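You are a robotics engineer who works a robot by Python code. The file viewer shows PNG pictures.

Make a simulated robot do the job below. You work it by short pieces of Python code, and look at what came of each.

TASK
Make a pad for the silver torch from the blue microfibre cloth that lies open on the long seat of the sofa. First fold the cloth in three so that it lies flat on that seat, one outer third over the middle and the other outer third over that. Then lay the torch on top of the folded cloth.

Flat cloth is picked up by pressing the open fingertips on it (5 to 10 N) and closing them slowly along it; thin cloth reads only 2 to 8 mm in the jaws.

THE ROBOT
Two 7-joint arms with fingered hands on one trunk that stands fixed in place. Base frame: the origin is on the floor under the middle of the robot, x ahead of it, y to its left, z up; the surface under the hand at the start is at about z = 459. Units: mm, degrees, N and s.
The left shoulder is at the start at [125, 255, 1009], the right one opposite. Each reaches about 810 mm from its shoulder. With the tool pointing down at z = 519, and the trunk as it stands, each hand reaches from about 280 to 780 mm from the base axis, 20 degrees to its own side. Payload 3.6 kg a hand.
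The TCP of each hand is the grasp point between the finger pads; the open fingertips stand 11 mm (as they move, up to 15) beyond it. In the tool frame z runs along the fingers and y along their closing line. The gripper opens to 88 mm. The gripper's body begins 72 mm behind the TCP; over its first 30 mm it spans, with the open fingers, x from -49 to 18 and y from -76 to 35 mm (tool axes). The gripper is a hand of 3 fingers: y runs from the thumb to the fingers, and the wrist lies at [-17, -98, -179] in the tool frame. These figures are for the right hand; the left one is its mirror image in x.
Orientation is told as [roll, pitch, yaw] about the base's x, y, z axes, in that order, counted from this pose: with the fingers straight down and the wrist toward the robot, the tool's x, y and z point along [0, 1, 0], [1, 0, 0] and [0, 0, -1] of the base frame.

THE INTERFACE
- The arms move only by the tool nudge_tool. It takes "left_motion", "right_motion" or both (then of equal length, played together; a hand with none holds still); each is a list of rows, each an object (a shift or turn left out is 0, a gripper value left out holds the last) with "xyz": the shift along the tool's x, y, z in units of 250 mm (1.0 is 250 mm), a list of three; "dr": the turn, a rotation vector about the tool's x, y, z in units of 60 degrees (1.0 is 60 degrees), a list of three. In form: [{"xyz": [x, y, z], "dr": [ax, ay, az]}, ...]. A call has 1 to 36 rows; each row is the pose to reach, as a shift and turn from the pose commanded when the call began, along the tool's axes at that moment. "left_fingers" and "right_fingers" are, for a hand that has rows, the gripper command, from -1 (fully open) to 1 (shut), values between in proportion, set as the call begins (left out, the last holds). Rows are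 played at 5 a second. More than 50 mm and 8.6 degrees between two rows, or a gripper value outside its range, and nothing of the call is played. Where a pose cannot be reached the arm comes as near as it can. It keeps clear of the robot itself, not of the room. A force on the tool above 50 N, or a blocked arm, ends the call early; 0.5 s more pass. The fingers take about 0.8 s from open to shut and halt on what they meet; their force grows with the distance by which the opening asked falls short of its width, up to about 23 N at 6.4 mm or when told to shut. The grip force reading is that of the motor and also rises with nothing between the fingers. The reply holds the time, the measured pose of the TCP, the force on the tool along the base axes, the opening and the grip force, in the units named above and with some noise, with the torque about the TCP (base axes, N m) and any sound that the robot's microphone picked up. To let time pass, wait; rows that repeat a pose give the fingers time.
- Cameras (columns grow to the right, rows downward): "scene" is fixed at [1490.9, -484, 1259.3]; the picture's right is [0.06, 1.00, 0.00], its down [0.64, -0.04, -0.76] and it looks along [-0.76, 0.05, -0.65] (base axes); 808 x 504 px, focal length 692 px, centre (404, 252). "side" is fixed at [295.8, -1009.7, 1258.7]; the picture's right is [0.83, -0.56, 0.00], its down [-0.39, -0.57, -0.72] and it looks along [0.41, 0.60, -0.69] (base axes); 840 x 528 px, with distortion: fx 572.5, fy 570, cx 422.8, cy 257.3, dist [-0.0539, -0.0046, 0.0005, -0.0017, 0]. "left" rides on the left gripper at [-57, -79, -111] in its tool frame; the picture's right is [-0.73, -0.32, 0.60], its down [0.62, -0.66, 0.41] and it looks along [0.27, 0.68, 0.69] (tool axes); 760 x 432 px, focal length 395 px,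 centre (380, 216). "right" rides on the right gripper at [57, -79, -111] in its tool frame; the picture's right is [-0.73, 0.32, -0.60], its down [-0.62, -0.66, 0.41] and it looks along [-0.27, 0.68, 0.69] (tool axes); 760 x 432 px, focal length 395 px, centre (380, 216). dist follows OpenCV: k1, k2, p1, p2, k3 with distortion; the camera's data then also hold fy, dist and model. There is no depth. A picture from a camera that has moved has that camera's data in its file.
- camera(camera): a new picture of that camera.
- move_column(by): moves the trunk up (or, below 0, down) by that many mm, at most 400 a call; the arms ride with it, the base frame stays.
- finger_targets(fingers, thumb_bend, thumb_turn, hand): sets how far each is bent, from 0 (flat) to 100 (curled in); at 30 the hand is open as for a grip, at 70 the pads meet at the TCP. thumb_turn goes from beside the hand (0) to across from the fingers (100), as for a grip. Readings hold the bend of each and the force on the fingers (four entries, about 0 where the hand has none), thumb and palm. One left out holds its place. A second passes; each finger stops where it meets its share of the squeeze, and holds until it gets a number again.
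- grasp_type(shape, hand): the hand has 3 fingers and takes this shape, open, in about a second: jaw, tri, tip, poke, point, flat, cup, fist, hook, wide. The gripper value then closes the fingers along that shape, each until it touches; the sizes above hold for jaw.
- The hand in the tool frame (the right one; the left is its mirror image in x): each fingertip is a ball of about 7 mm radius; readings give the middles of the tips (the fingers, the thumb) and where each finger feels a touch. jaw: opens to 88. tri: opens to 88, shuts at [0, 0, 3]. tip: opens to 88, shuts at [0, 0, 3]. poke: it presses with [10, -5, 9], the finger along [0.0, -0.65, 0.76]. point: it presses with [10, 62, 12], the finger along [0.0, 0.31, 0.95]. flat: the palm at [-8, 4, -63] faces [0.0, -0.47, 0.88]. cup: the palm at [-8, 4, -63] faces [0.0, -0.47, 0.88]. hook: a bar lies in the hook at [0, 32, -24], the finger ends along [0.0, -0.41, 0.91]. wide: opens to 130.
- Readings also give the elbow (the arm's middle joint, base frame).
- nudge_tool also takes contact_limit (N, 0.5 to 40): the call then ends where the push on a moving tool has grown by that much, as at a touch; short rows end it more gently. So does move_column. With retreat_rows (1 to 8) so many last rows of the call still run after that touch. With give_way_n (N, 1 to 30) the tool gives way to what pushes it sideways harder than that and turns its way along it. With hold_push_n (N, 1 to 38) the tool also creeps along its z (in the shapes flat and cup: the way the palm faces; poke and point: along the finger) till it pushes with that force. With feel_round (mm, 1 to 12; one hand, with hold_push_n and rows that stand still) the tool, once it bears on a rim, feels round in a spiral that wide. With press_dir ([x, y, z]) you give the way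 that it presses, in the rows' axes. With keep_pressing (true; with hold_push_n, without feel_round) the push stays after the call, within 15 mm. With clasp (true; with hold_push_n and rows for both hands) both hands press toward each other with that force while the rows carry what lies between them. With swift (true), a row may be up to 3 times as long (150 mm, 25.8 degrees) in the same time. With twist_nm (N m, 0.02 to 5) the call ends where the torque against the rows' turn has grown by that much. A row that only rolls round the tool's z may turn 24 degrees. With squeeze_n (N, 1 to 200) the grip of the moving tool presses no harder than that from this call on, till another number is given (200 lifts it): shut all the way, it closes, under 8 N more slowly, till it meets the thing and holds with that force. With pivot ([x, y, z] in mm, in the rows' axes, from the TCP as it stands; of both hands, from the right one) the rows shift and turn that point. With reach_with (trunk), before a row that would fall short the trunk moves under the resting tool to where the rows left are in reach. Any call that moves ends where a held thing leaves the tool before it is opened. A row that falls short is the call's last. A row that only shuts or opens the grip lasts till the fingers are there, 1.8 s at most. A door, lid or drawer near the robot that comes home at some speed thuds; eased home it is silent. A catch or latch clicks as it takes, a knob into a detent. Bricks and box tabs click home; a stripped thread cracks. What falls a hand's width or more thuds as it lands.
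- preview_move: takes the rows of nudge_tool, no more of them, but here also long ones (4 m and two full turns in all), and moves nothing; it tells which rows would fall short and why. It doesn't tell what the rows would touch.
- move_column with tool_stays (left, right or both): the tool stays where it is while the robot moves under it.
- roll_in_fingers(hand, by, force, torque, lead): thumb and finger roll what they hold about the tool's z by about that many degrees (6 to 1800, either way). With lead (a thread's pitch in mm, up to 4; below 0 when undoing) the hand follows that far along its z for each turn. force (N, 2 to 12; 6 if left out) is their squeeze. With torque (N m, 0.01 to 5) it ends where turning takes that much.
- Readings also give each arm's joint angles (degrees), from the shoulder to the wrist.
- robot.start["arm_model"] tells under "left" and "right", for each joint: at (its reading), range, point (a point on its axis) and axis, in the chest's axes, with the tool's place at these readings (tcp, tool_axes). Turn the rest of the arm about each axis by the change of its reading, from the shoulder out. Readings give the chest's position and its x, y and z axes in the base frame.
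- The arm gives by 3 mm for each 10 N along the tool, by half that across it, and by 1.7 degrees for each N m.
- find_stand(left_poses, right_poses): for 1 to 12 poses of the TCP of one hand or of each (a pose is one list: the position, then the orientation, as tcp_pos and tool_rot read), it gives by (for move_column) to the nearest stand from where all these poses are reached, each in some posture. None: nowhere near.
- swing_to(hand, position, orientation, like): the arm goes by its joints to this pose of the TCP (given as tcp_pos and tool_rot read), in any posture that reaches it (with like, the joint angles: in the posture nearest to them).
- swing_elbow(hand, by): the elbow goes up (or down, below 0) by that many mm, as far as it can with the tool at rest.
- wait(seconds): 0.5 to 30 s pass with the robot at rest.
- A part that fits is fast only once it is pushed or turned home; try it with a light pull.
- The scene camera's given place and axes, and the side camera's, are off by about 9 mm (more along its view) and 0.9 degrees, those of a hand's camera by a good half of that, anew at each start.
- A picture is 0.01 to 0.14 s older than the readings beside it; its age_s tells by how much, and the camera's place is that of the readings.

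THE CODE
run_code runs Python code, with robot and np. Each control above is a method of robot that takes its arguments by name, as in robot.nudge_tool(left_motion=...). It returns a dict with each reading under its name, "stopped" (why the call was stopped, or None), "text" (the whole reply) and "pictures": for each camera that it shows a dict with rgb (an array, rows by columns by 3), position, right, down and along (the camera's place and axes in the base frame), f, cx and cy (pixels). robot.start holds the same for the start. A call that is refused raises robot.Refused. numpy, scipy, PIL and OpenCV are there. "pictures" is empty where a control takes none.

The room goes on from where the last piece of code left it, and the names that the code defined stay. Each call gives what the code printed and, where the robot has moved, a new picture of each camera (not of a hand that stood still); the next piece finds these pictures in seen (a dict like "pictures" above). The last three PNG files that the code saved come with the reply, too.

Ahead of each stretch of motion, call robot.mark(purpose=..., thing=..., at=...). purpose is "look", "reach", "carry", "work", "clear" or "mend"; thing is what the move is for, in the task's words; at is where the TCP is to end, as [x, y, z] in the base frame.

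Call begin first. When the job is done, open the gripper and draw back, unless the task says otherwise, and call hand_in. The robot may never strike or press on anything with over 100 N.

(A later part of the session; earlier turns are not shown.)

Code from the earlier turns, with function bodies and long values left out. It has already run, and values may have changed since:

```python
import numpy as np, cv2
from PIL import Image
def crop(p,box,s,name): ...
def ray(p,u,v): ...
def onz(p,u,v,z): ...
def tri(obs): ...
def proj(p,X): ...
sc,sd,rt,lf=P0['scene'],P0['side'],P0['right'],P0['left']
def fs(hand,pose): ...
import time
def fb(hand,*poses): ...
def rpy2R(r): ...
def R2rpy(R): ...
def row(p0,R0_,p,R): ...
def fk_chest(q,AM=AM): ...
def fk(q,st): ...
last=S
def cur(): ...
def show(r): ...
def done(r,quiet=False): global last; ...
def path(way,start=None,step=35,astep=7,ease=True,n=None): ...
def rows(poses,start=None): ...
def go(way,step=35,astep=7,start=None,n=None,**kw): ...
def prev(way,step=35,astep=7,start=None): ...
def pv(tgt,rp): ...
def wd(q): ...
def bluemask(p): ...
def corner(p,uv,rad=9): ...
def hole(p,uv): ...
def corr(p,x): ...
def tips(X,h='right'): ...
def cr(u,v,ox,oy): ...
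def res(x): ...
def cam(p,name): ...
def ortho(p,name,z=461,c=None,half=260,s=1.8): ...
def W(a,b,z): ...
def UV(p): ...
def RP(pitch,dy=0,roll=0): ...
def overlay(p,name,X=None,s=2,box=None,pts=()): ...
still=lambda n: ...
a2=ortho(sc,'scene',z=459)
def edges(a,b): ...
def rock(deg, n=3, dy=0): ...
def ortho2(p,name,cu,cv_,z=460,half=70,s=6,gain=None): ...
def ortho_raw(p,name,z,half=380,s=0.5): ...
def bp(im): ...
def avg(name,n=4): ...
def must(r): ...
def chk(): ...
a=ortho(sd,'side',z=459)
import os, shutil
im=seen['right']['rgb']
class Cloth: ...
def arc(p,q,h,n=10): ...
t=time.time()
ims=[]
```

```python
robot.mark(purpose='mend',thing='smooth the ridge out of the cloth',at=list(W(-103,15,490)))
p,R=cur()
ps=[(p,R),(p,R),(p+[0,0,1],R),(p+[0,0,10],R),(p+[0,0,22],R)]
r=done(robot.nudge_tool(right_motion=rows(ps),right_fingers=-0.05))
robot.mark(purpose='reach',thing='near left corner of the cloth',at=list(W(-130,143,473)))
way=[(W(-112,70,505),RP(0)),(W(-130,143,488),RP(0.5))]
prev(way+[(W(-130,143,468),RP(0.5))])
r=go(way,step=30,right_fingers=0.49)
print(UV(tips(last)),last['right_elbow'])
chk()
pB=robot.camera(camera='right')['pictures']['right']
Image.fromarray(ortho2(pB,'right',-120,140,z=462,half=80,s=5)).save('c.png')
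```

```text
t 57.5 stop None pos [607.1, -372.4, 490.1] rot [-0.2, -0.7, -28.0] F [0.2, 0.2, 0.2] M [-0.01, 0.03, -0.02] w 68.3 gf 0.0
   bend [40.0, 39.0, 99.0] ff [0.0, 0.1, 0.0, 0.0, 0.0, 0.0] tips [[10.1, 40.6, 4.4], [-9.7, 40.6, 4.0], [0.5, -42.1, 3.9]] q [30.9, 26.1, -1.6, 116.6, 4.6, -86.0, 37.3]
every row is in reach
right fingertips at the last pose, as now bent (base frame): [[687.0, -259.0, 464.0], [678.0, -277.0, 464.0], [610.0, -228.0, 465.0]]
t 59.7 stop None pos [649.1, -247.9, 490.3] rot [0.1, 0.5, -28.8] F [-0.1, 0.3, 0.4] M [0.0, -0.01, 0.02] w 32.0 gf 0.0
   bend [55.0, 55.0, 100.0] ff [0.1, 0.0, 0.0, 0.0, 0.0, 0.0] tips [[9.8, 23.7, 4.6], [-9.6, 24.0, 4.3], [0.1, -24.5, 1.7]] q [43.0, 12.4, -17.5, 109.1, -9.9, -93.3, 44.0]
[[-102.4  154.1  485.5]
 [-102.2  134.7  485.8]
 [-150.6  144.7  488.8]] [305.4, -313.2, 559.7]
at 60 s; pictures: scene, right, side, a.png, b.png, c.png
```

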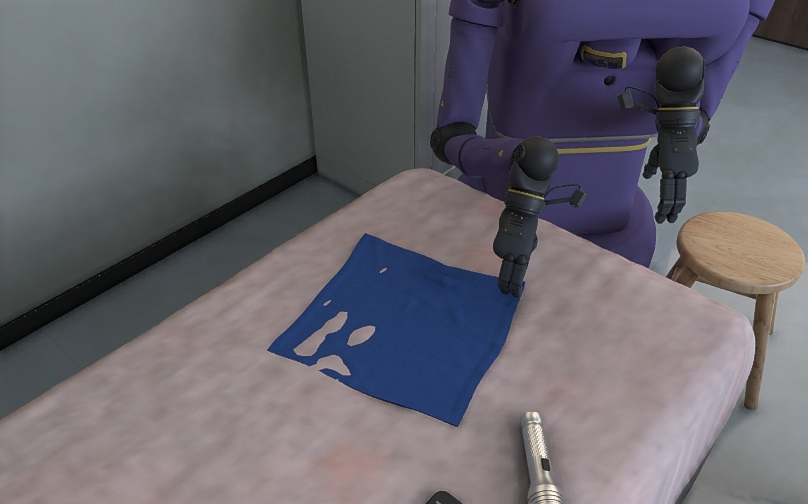

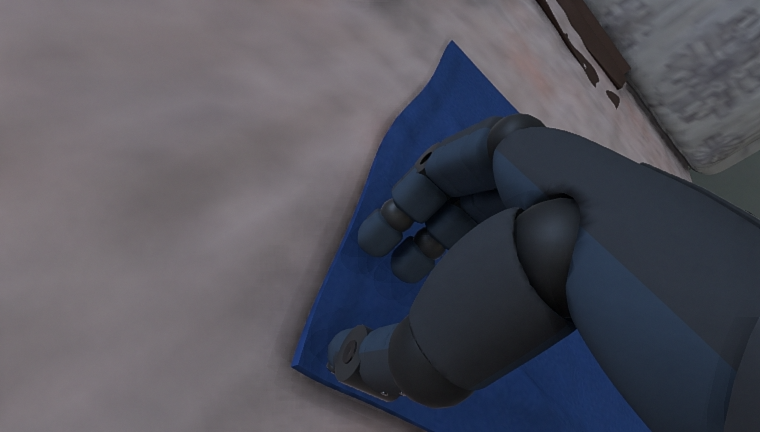

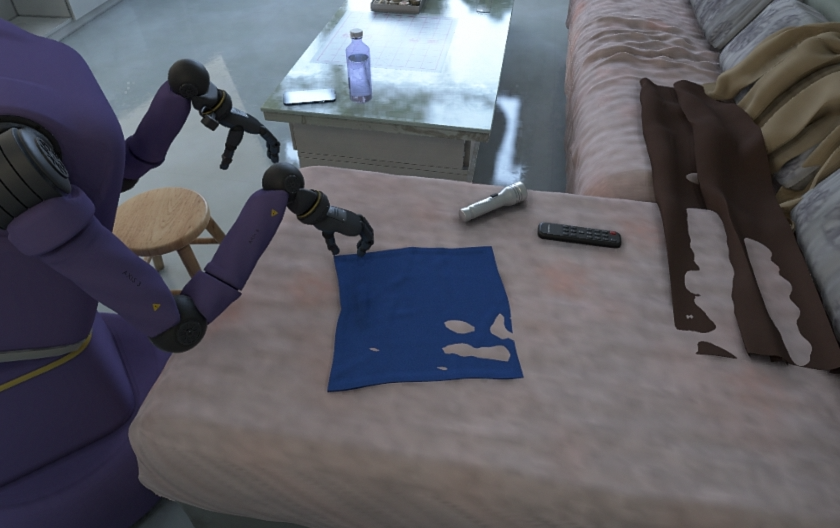

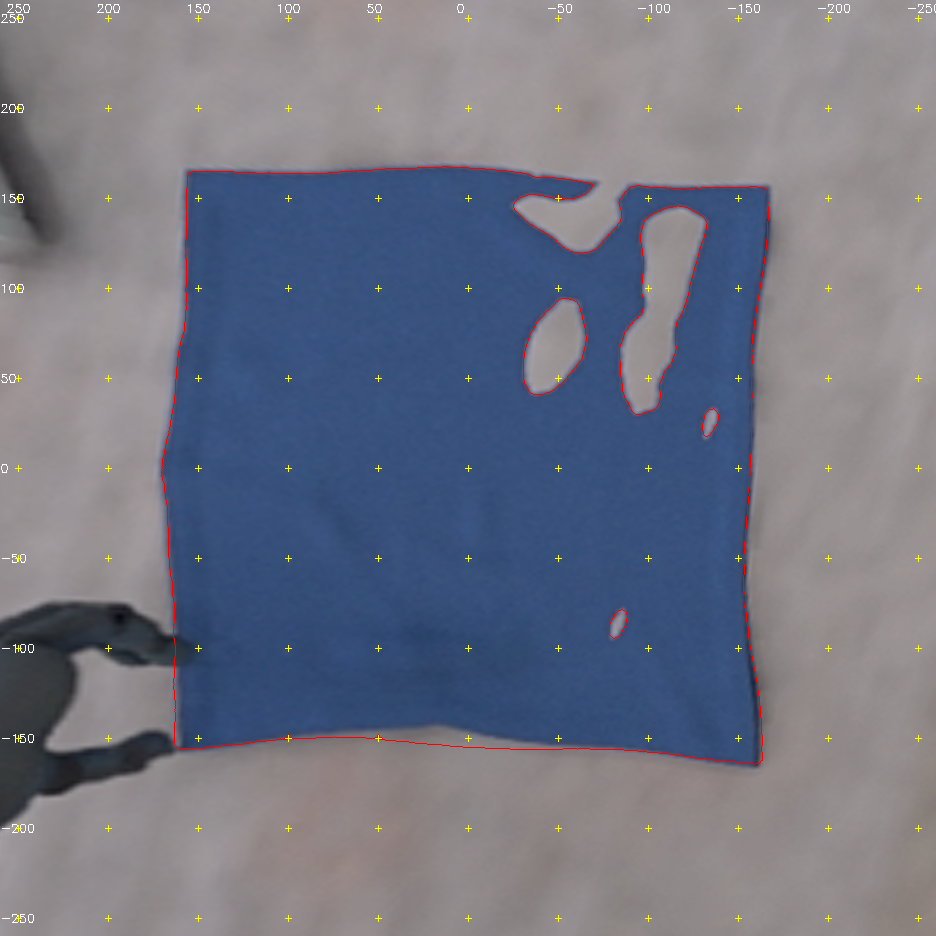

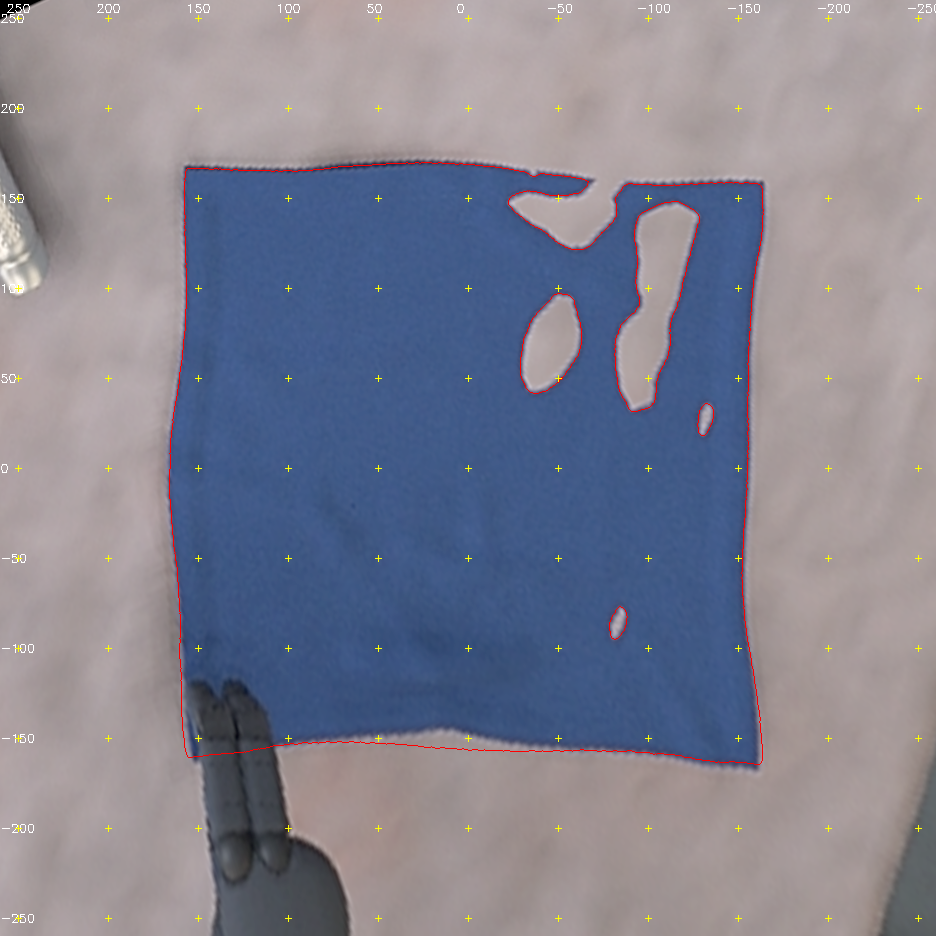

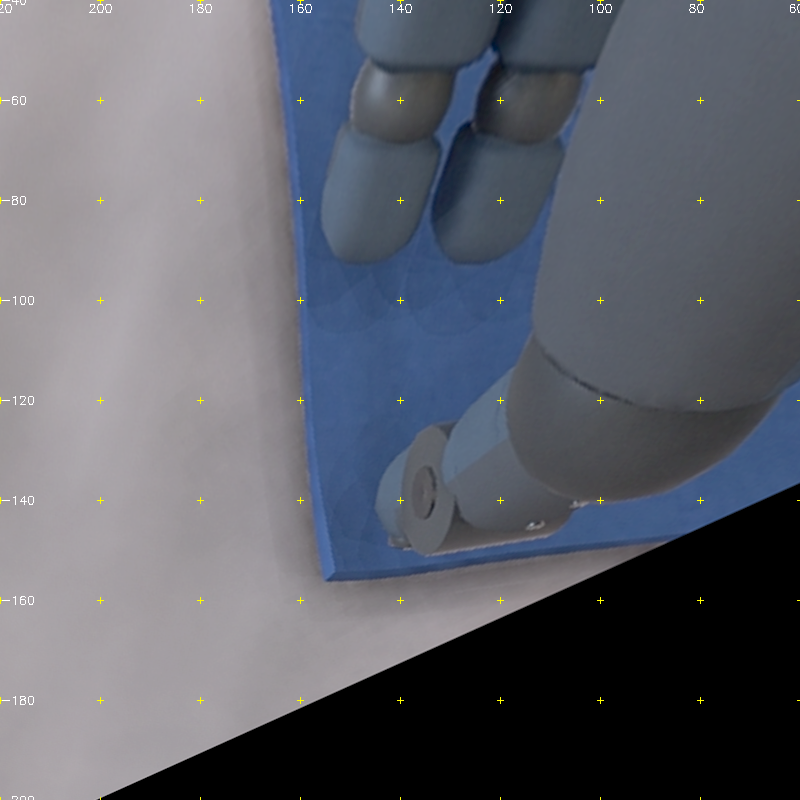

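```python
robot.mark(purpose='work',thing='pinch the near left corner of the cloth',at=list(W(-123,140,472)))
ps=path([(W(-123.5,140,477),RP(0.5)),(W(-123.5,140,473),RP(0.5))],n=4);ps+=[ps[-1]]*3
r=done(robot.nudge_tool(right_motion=rows(ps),hold_push_n=8))
print(UV(tips(last)),r.get('right_touch'))
r=done(robot.nudge_tool(right_motion=still(6),right_fingers=1,hold_push_n=8,squeeze_n=7.5))
print(UV(tips(last)),r.get('right_touch'))
def hc(box=(200,130,520,432),name='c.png'):
    pB=robot.camera(camera='right')['pictures']['right'];overlay(pB,'right',s=3,box=box).save(name);return pB
pB=hc()
```

```text
t 61.3 stop None pos [649.4, -252.7, 473.2] rot [0.3, 0.4, -28.8] F [-2.4, 1.0, 8.6] M [0.01, 0.04, -0.02] w 32.5 gf 0.1
   bend [56.0, 55.0, 100.0] ff [0.0, 0.0, 0.0, 0.0, 0.0, 0.0] tips [[10.4, 23.0, 2.9], [-10.0, 23.0, 2.9], [0.5, -25.0, 3.1]] q [41.5, 12.7, -16.9, 106.9, -9.9, -89.6, 44.5]
[[-100.5  150.7  470.2]
 [-100.6  130.3  470.1]
 [-148.6  141.   470.3]] None
t 62.9 stop None pos [651.9, -254.6, 472.9] rot [0.4, -0.1, -28.8] F [3.7, -2.0, 9.7] M [0.02, -0.03, -0.03] w 14.4 gf 0.0
   bend [66.0, 57.0, 100.0] ff [0.1, 0.0, 0.1, 0.1, 0.0, 0.0] tips [[9.7, 10.7, 4.0], [-10.0, 11.2, 3.9], [0.5, -25.0, 3.1]] q [41.4, 12.8, -16.9, 107.0, -10.2, -89.2, 44.6]
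[[-109.7  149.6  469. ]
 [-109.3  129.9  468.9]
 [-145.4  140.5  469.8]] None
at 63 s; pictures: scene, right, side, c.png
```

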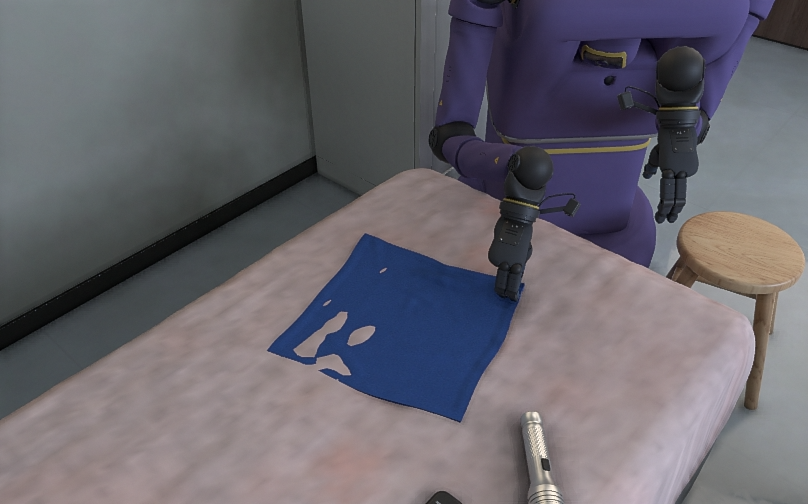

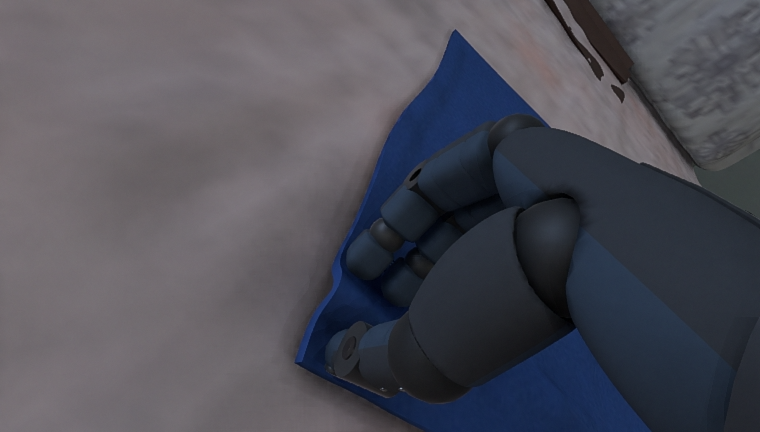

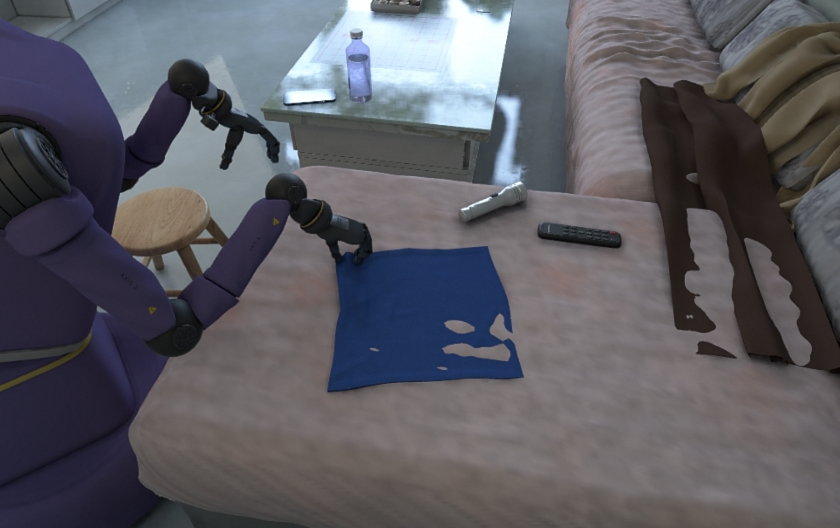

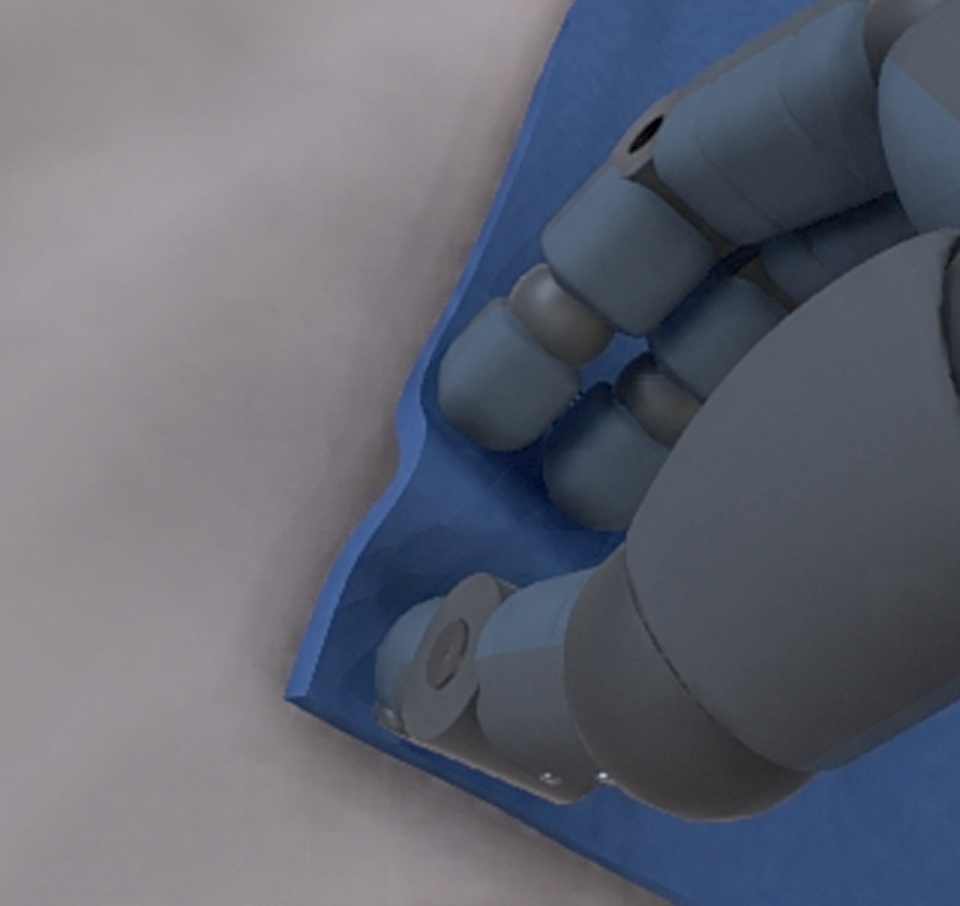

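```python
r=done(robot.nudge_tool(right_motion=still(5),right_fingers=1,hold_push_n=6,squeeze_n=200))
print(UV(tips(last)),r.get('right_touch'))
pB=hc()
```

```text
t 64.4 stop None pos [649.9, -253.8, 472.4] rot [0.1, -0.1, -28.8] F [2.0, -1.6, 7.2] M [0.02, 0.0, 0.01] w 1.8 gf 23.2
   bend [71.0, 65.0, 100.0] ff [0.0, 0.0, 0.0, 0.1, 0.0, 0.0] tips [[10.6, 3.4, 2.6], [-9.2, 3.5, 2.3], [1.1, -11.1, 0.9]] q [41.3, 12.8, -16.9, 107.0, -10.2, -89.2, 44.6]
[[-119.1  150.2  469.8]
 [-119.1  130.4  470.1]
 [-133.7  140.8  471.5]] None
at 64 s; pictures: scene, right, side, c.png
```

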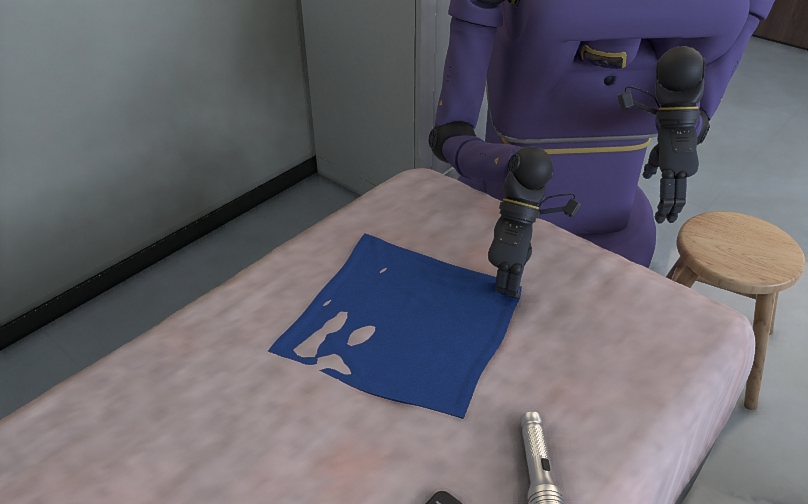

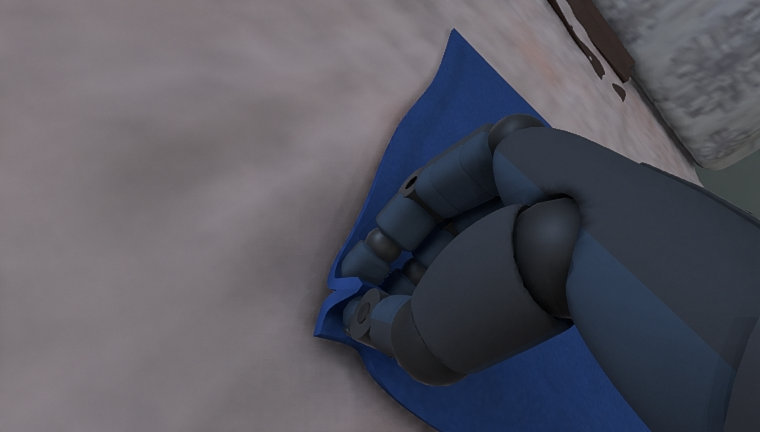

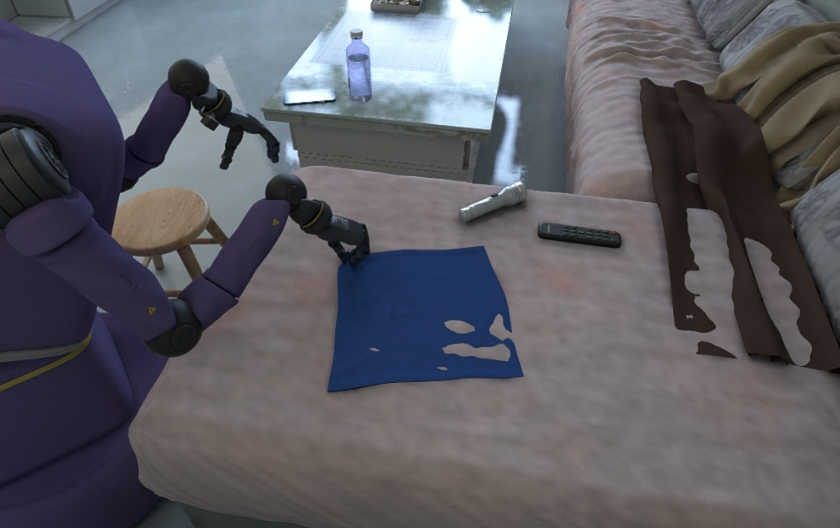

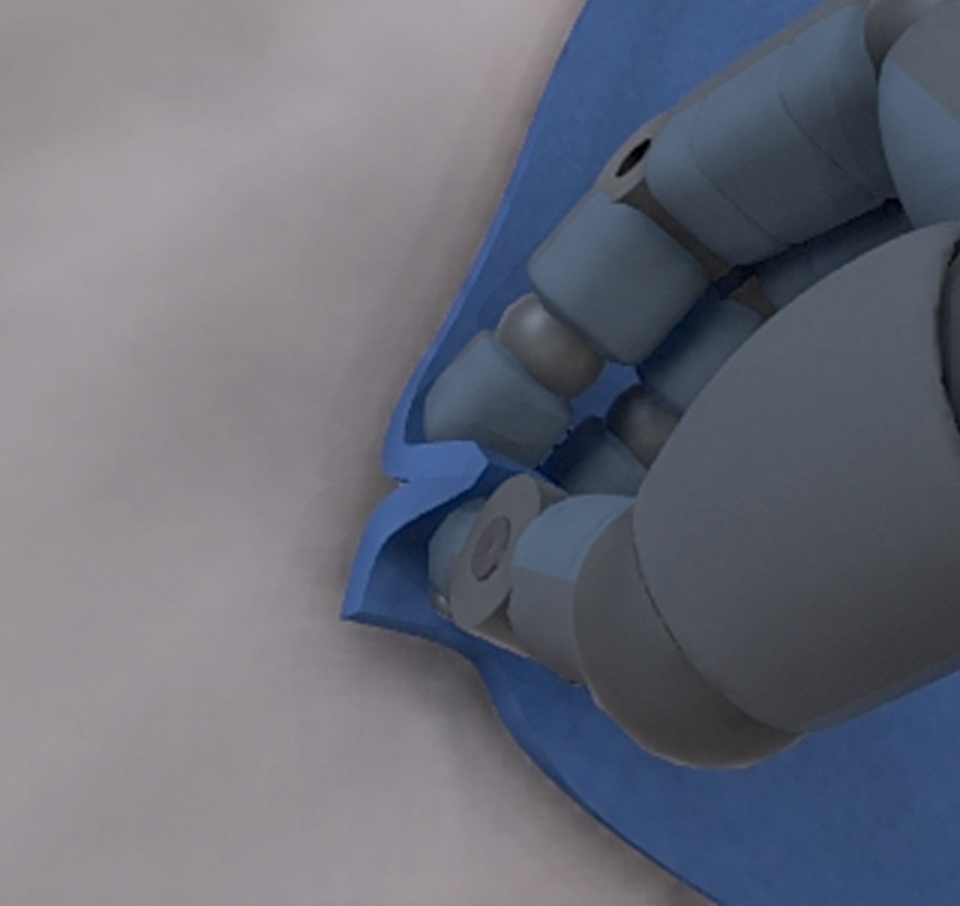

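```python
robot.mark(purpose='work',thing='fold the near third of the cloth: left corner',at=list(W(-8,142,480)))
way=[(W(-116,140,492),RP(2)),(W(-95,141,513),RP(7)),(W(-62,142,520),RP(13)),(W(-25,142,508),RP(19))]
prev(way+[(W(-5,142,478),RP(22)),(W(20,142,478),RP(15))])
r=go(way,step=14,astep=4)
chk();pB=hc((100,60,560,432))
```

```text
every row is in reach
right fingertips at the last pose, as now bent (base frame): [[783.0, -311.0, 469.0], [774.0, -329.0, 469.0], [767.0, -313.0, 475.0]]
t 67.0 stop None pos [735.5, -298.6, 501.6] rot [0.1, 19.6, -28.3] F [-1.2, 0.4, -0.3] M [0.05, -0.05, -0.02] w 0.1 gf 23.5
   bend [72.0, 65.0, 100.0] ff [0.0, 0.0, 0.0, 0.0, 0.0, 0.0] tips [[10.2, 1.6, 2.4], [-10.3, 2.4, 3.0], [0.9, -12.8, 2.4]] q [67.7, 11.6, -8.3, 73.2, 5.9, -96.0, 30.8]
at 69 s; pictures: scene, right, side, a.png, b.png, c.png
```

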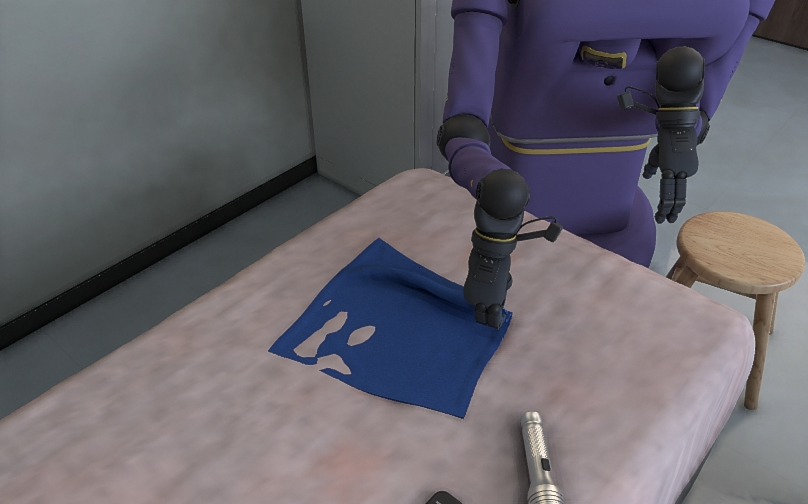

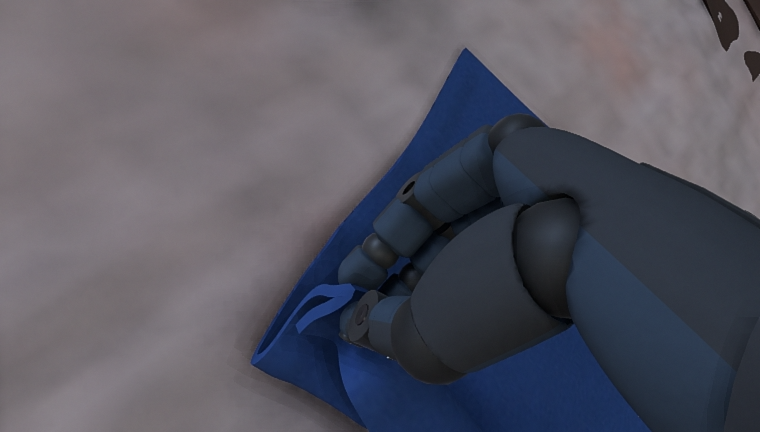

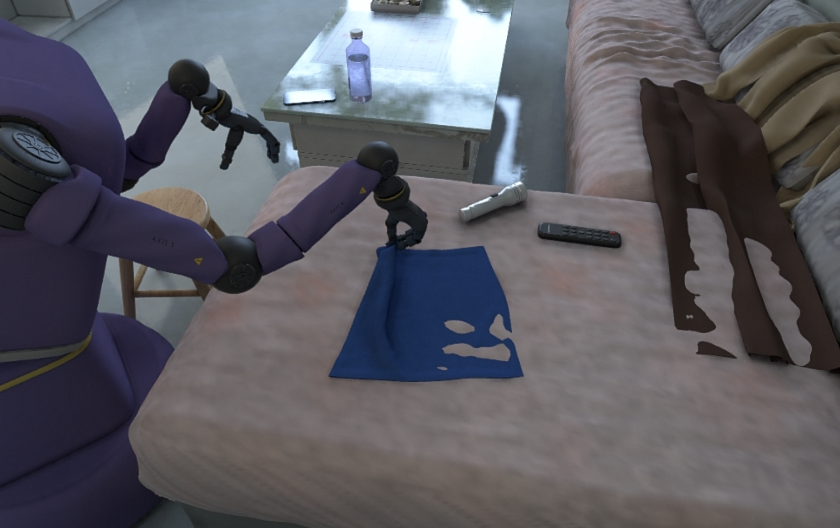

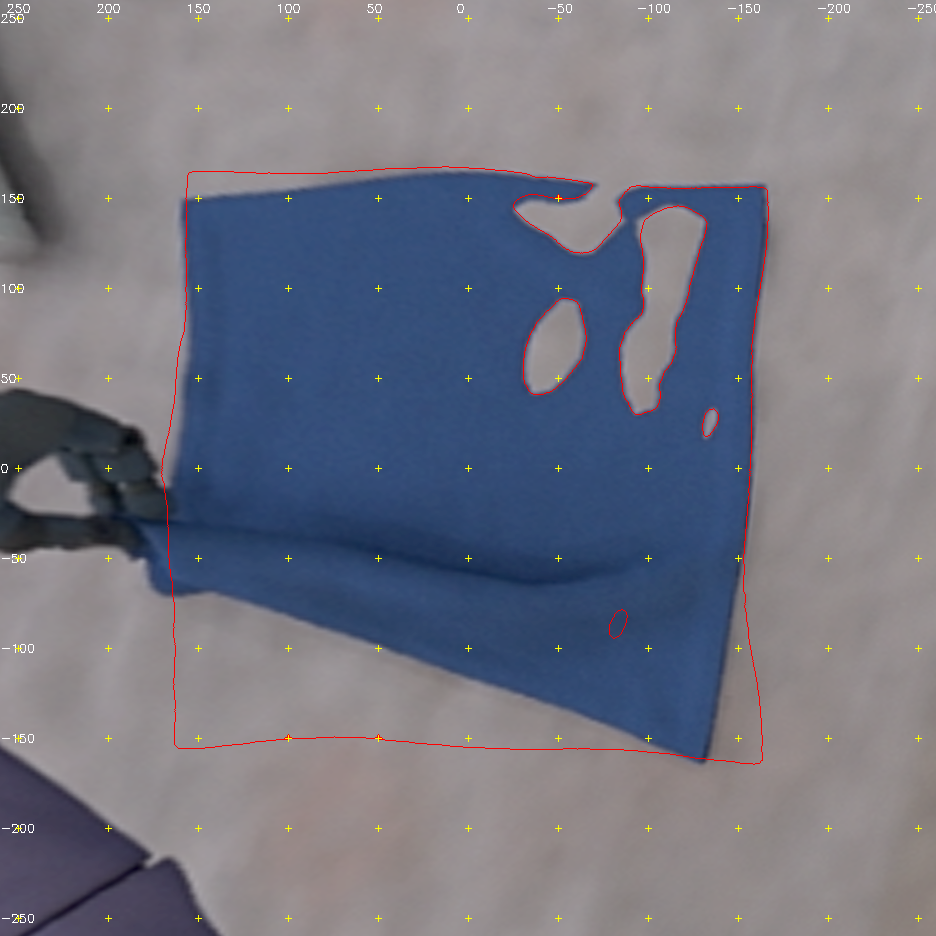

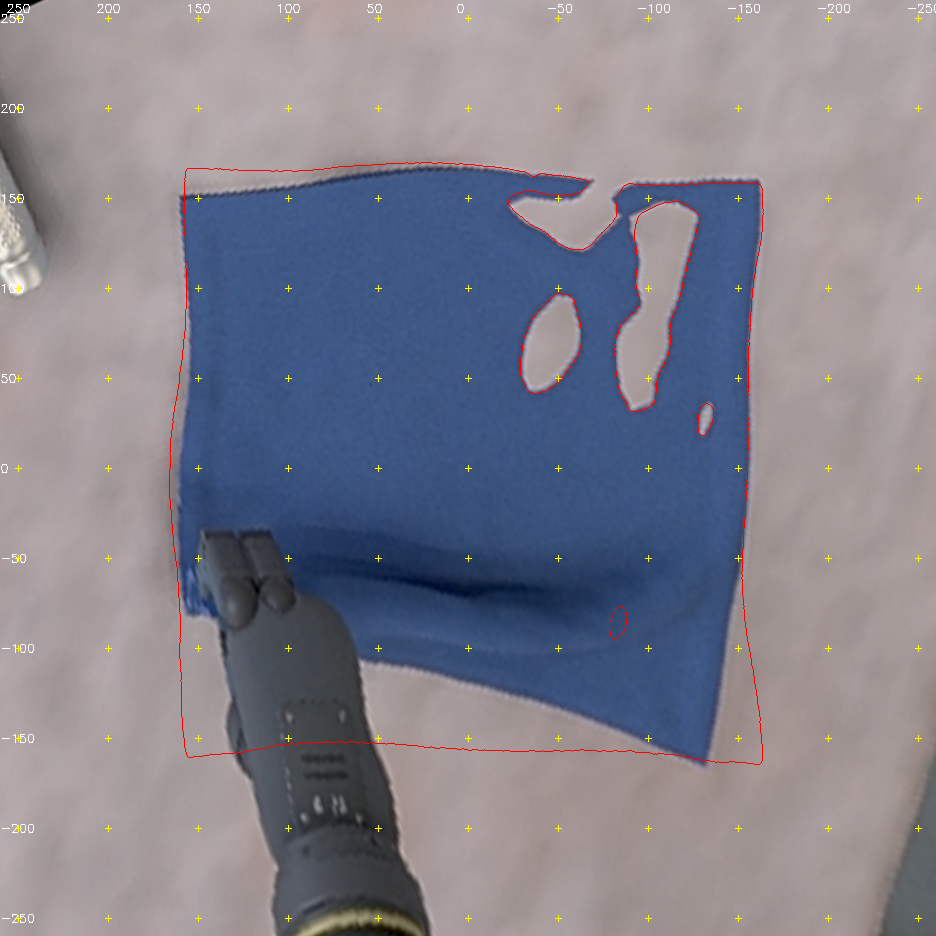

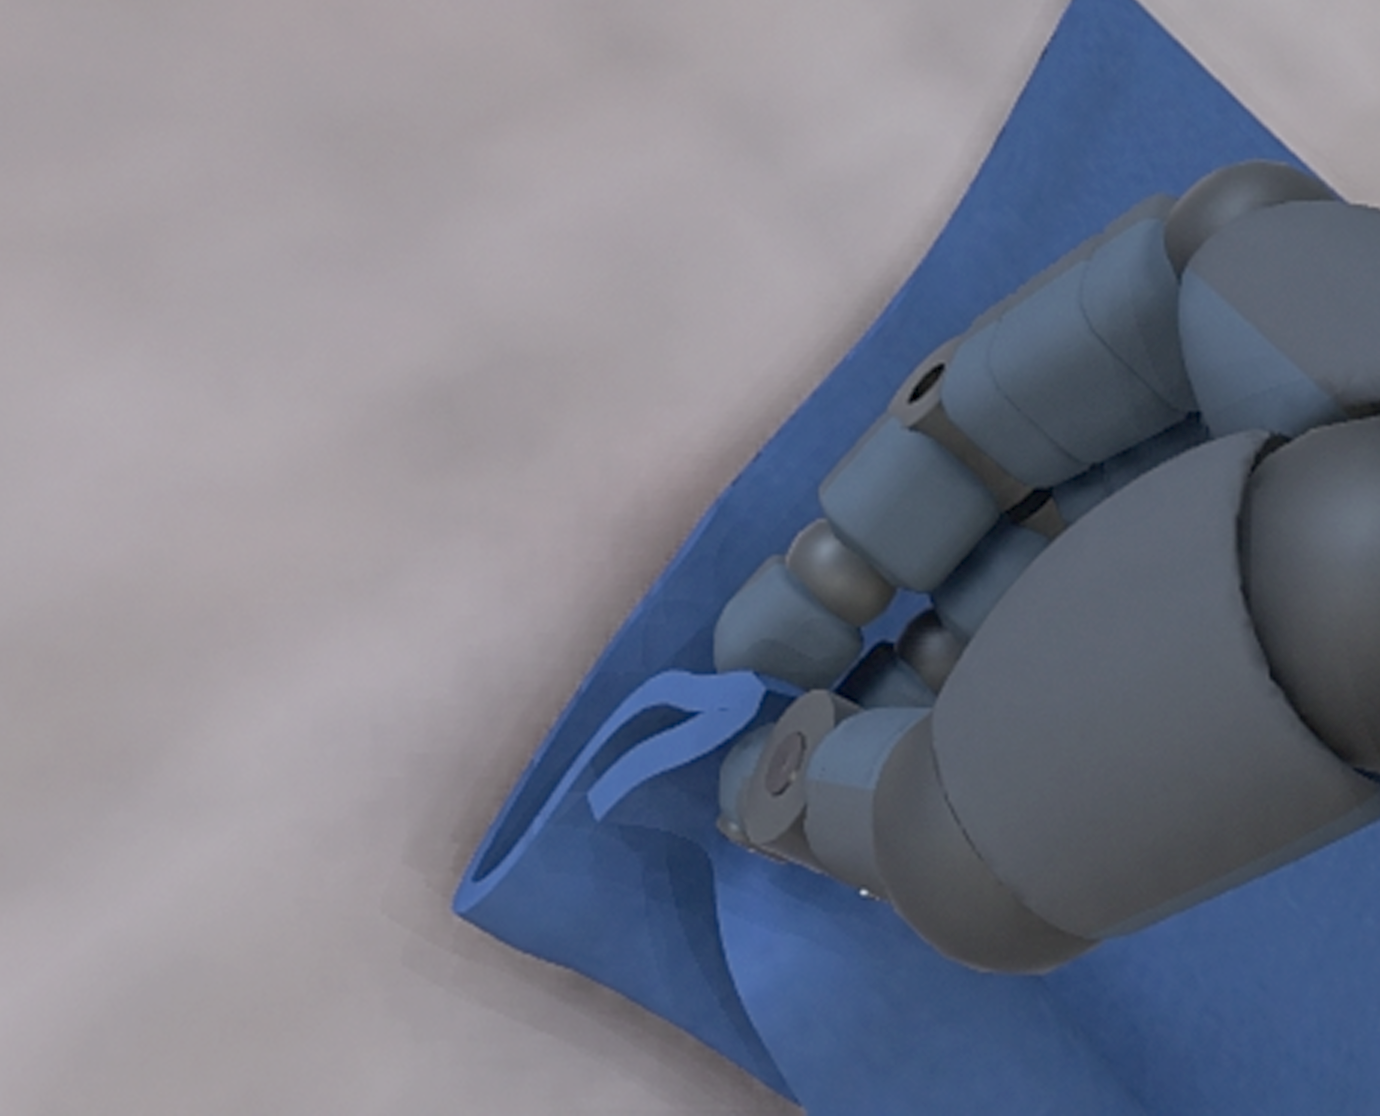

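```python
r=go([(W(-8,143,492),RP(16)),(W(2,143,481),RP(10))],step=10,astep=4)
pB=hc((100,60,560,432),'a.png')
way=[(W(8,143,481),RP(5)),(W(30,143,481),RP(1)),(W(66,143,481),RP(0))]
r=go(way,step=9,astep=3,right_fingers=0.72)
pB=hc((100,60,560,432),'c.png')
Image.fromarray(edges(a,ortho(robot.camera(camera='side')['pictures']['side'],'side',z=459))).save('b.png')
```

```text
t 74.5 stop None pos [762.5, -310.4, 481.3] rot [-0.3, 10.0, -28.4] F [-0.3, -0.4, -0.5] M [-0.01, 0.01, -0.02] w 0.1 gf 22.8
   bend [72.0, 65.0, 100.0] ff [0.0, 0.0, 0.0, 0.1, 0.0, 0.0] tips [[9.7, 2.0, 4.2], [-9.7, 1.4, 4.3], [0.9, -12.8, 2.4]] q [65.7, 12.0, -10.4, 71.3, 1.3, -84.0, 32.8]
t 78.5 stop None pos [816.5, -339.9, 483.9] rot [0.0, -0.1, -28.5] F [-0.6, 0.3, 0.1] M [0.01, 0.01, -0.01] w 19.7 gf 0.0
   bend [62.0, 61.0, 100.0] ff [0.0, 0.0, 0.1, 0.1, 0.1, 0.1] tips [[9.3, 16.9, 3.2], [-10.0, 16.4, 3.3], [0.4, -16.9, 1.9]] q [71.2, 12.3, -11.6, 58.8, -3.0, -68.2, 34.1]
at 79 s; pictures: scene, right, side, a.png, c.png, b.png
```

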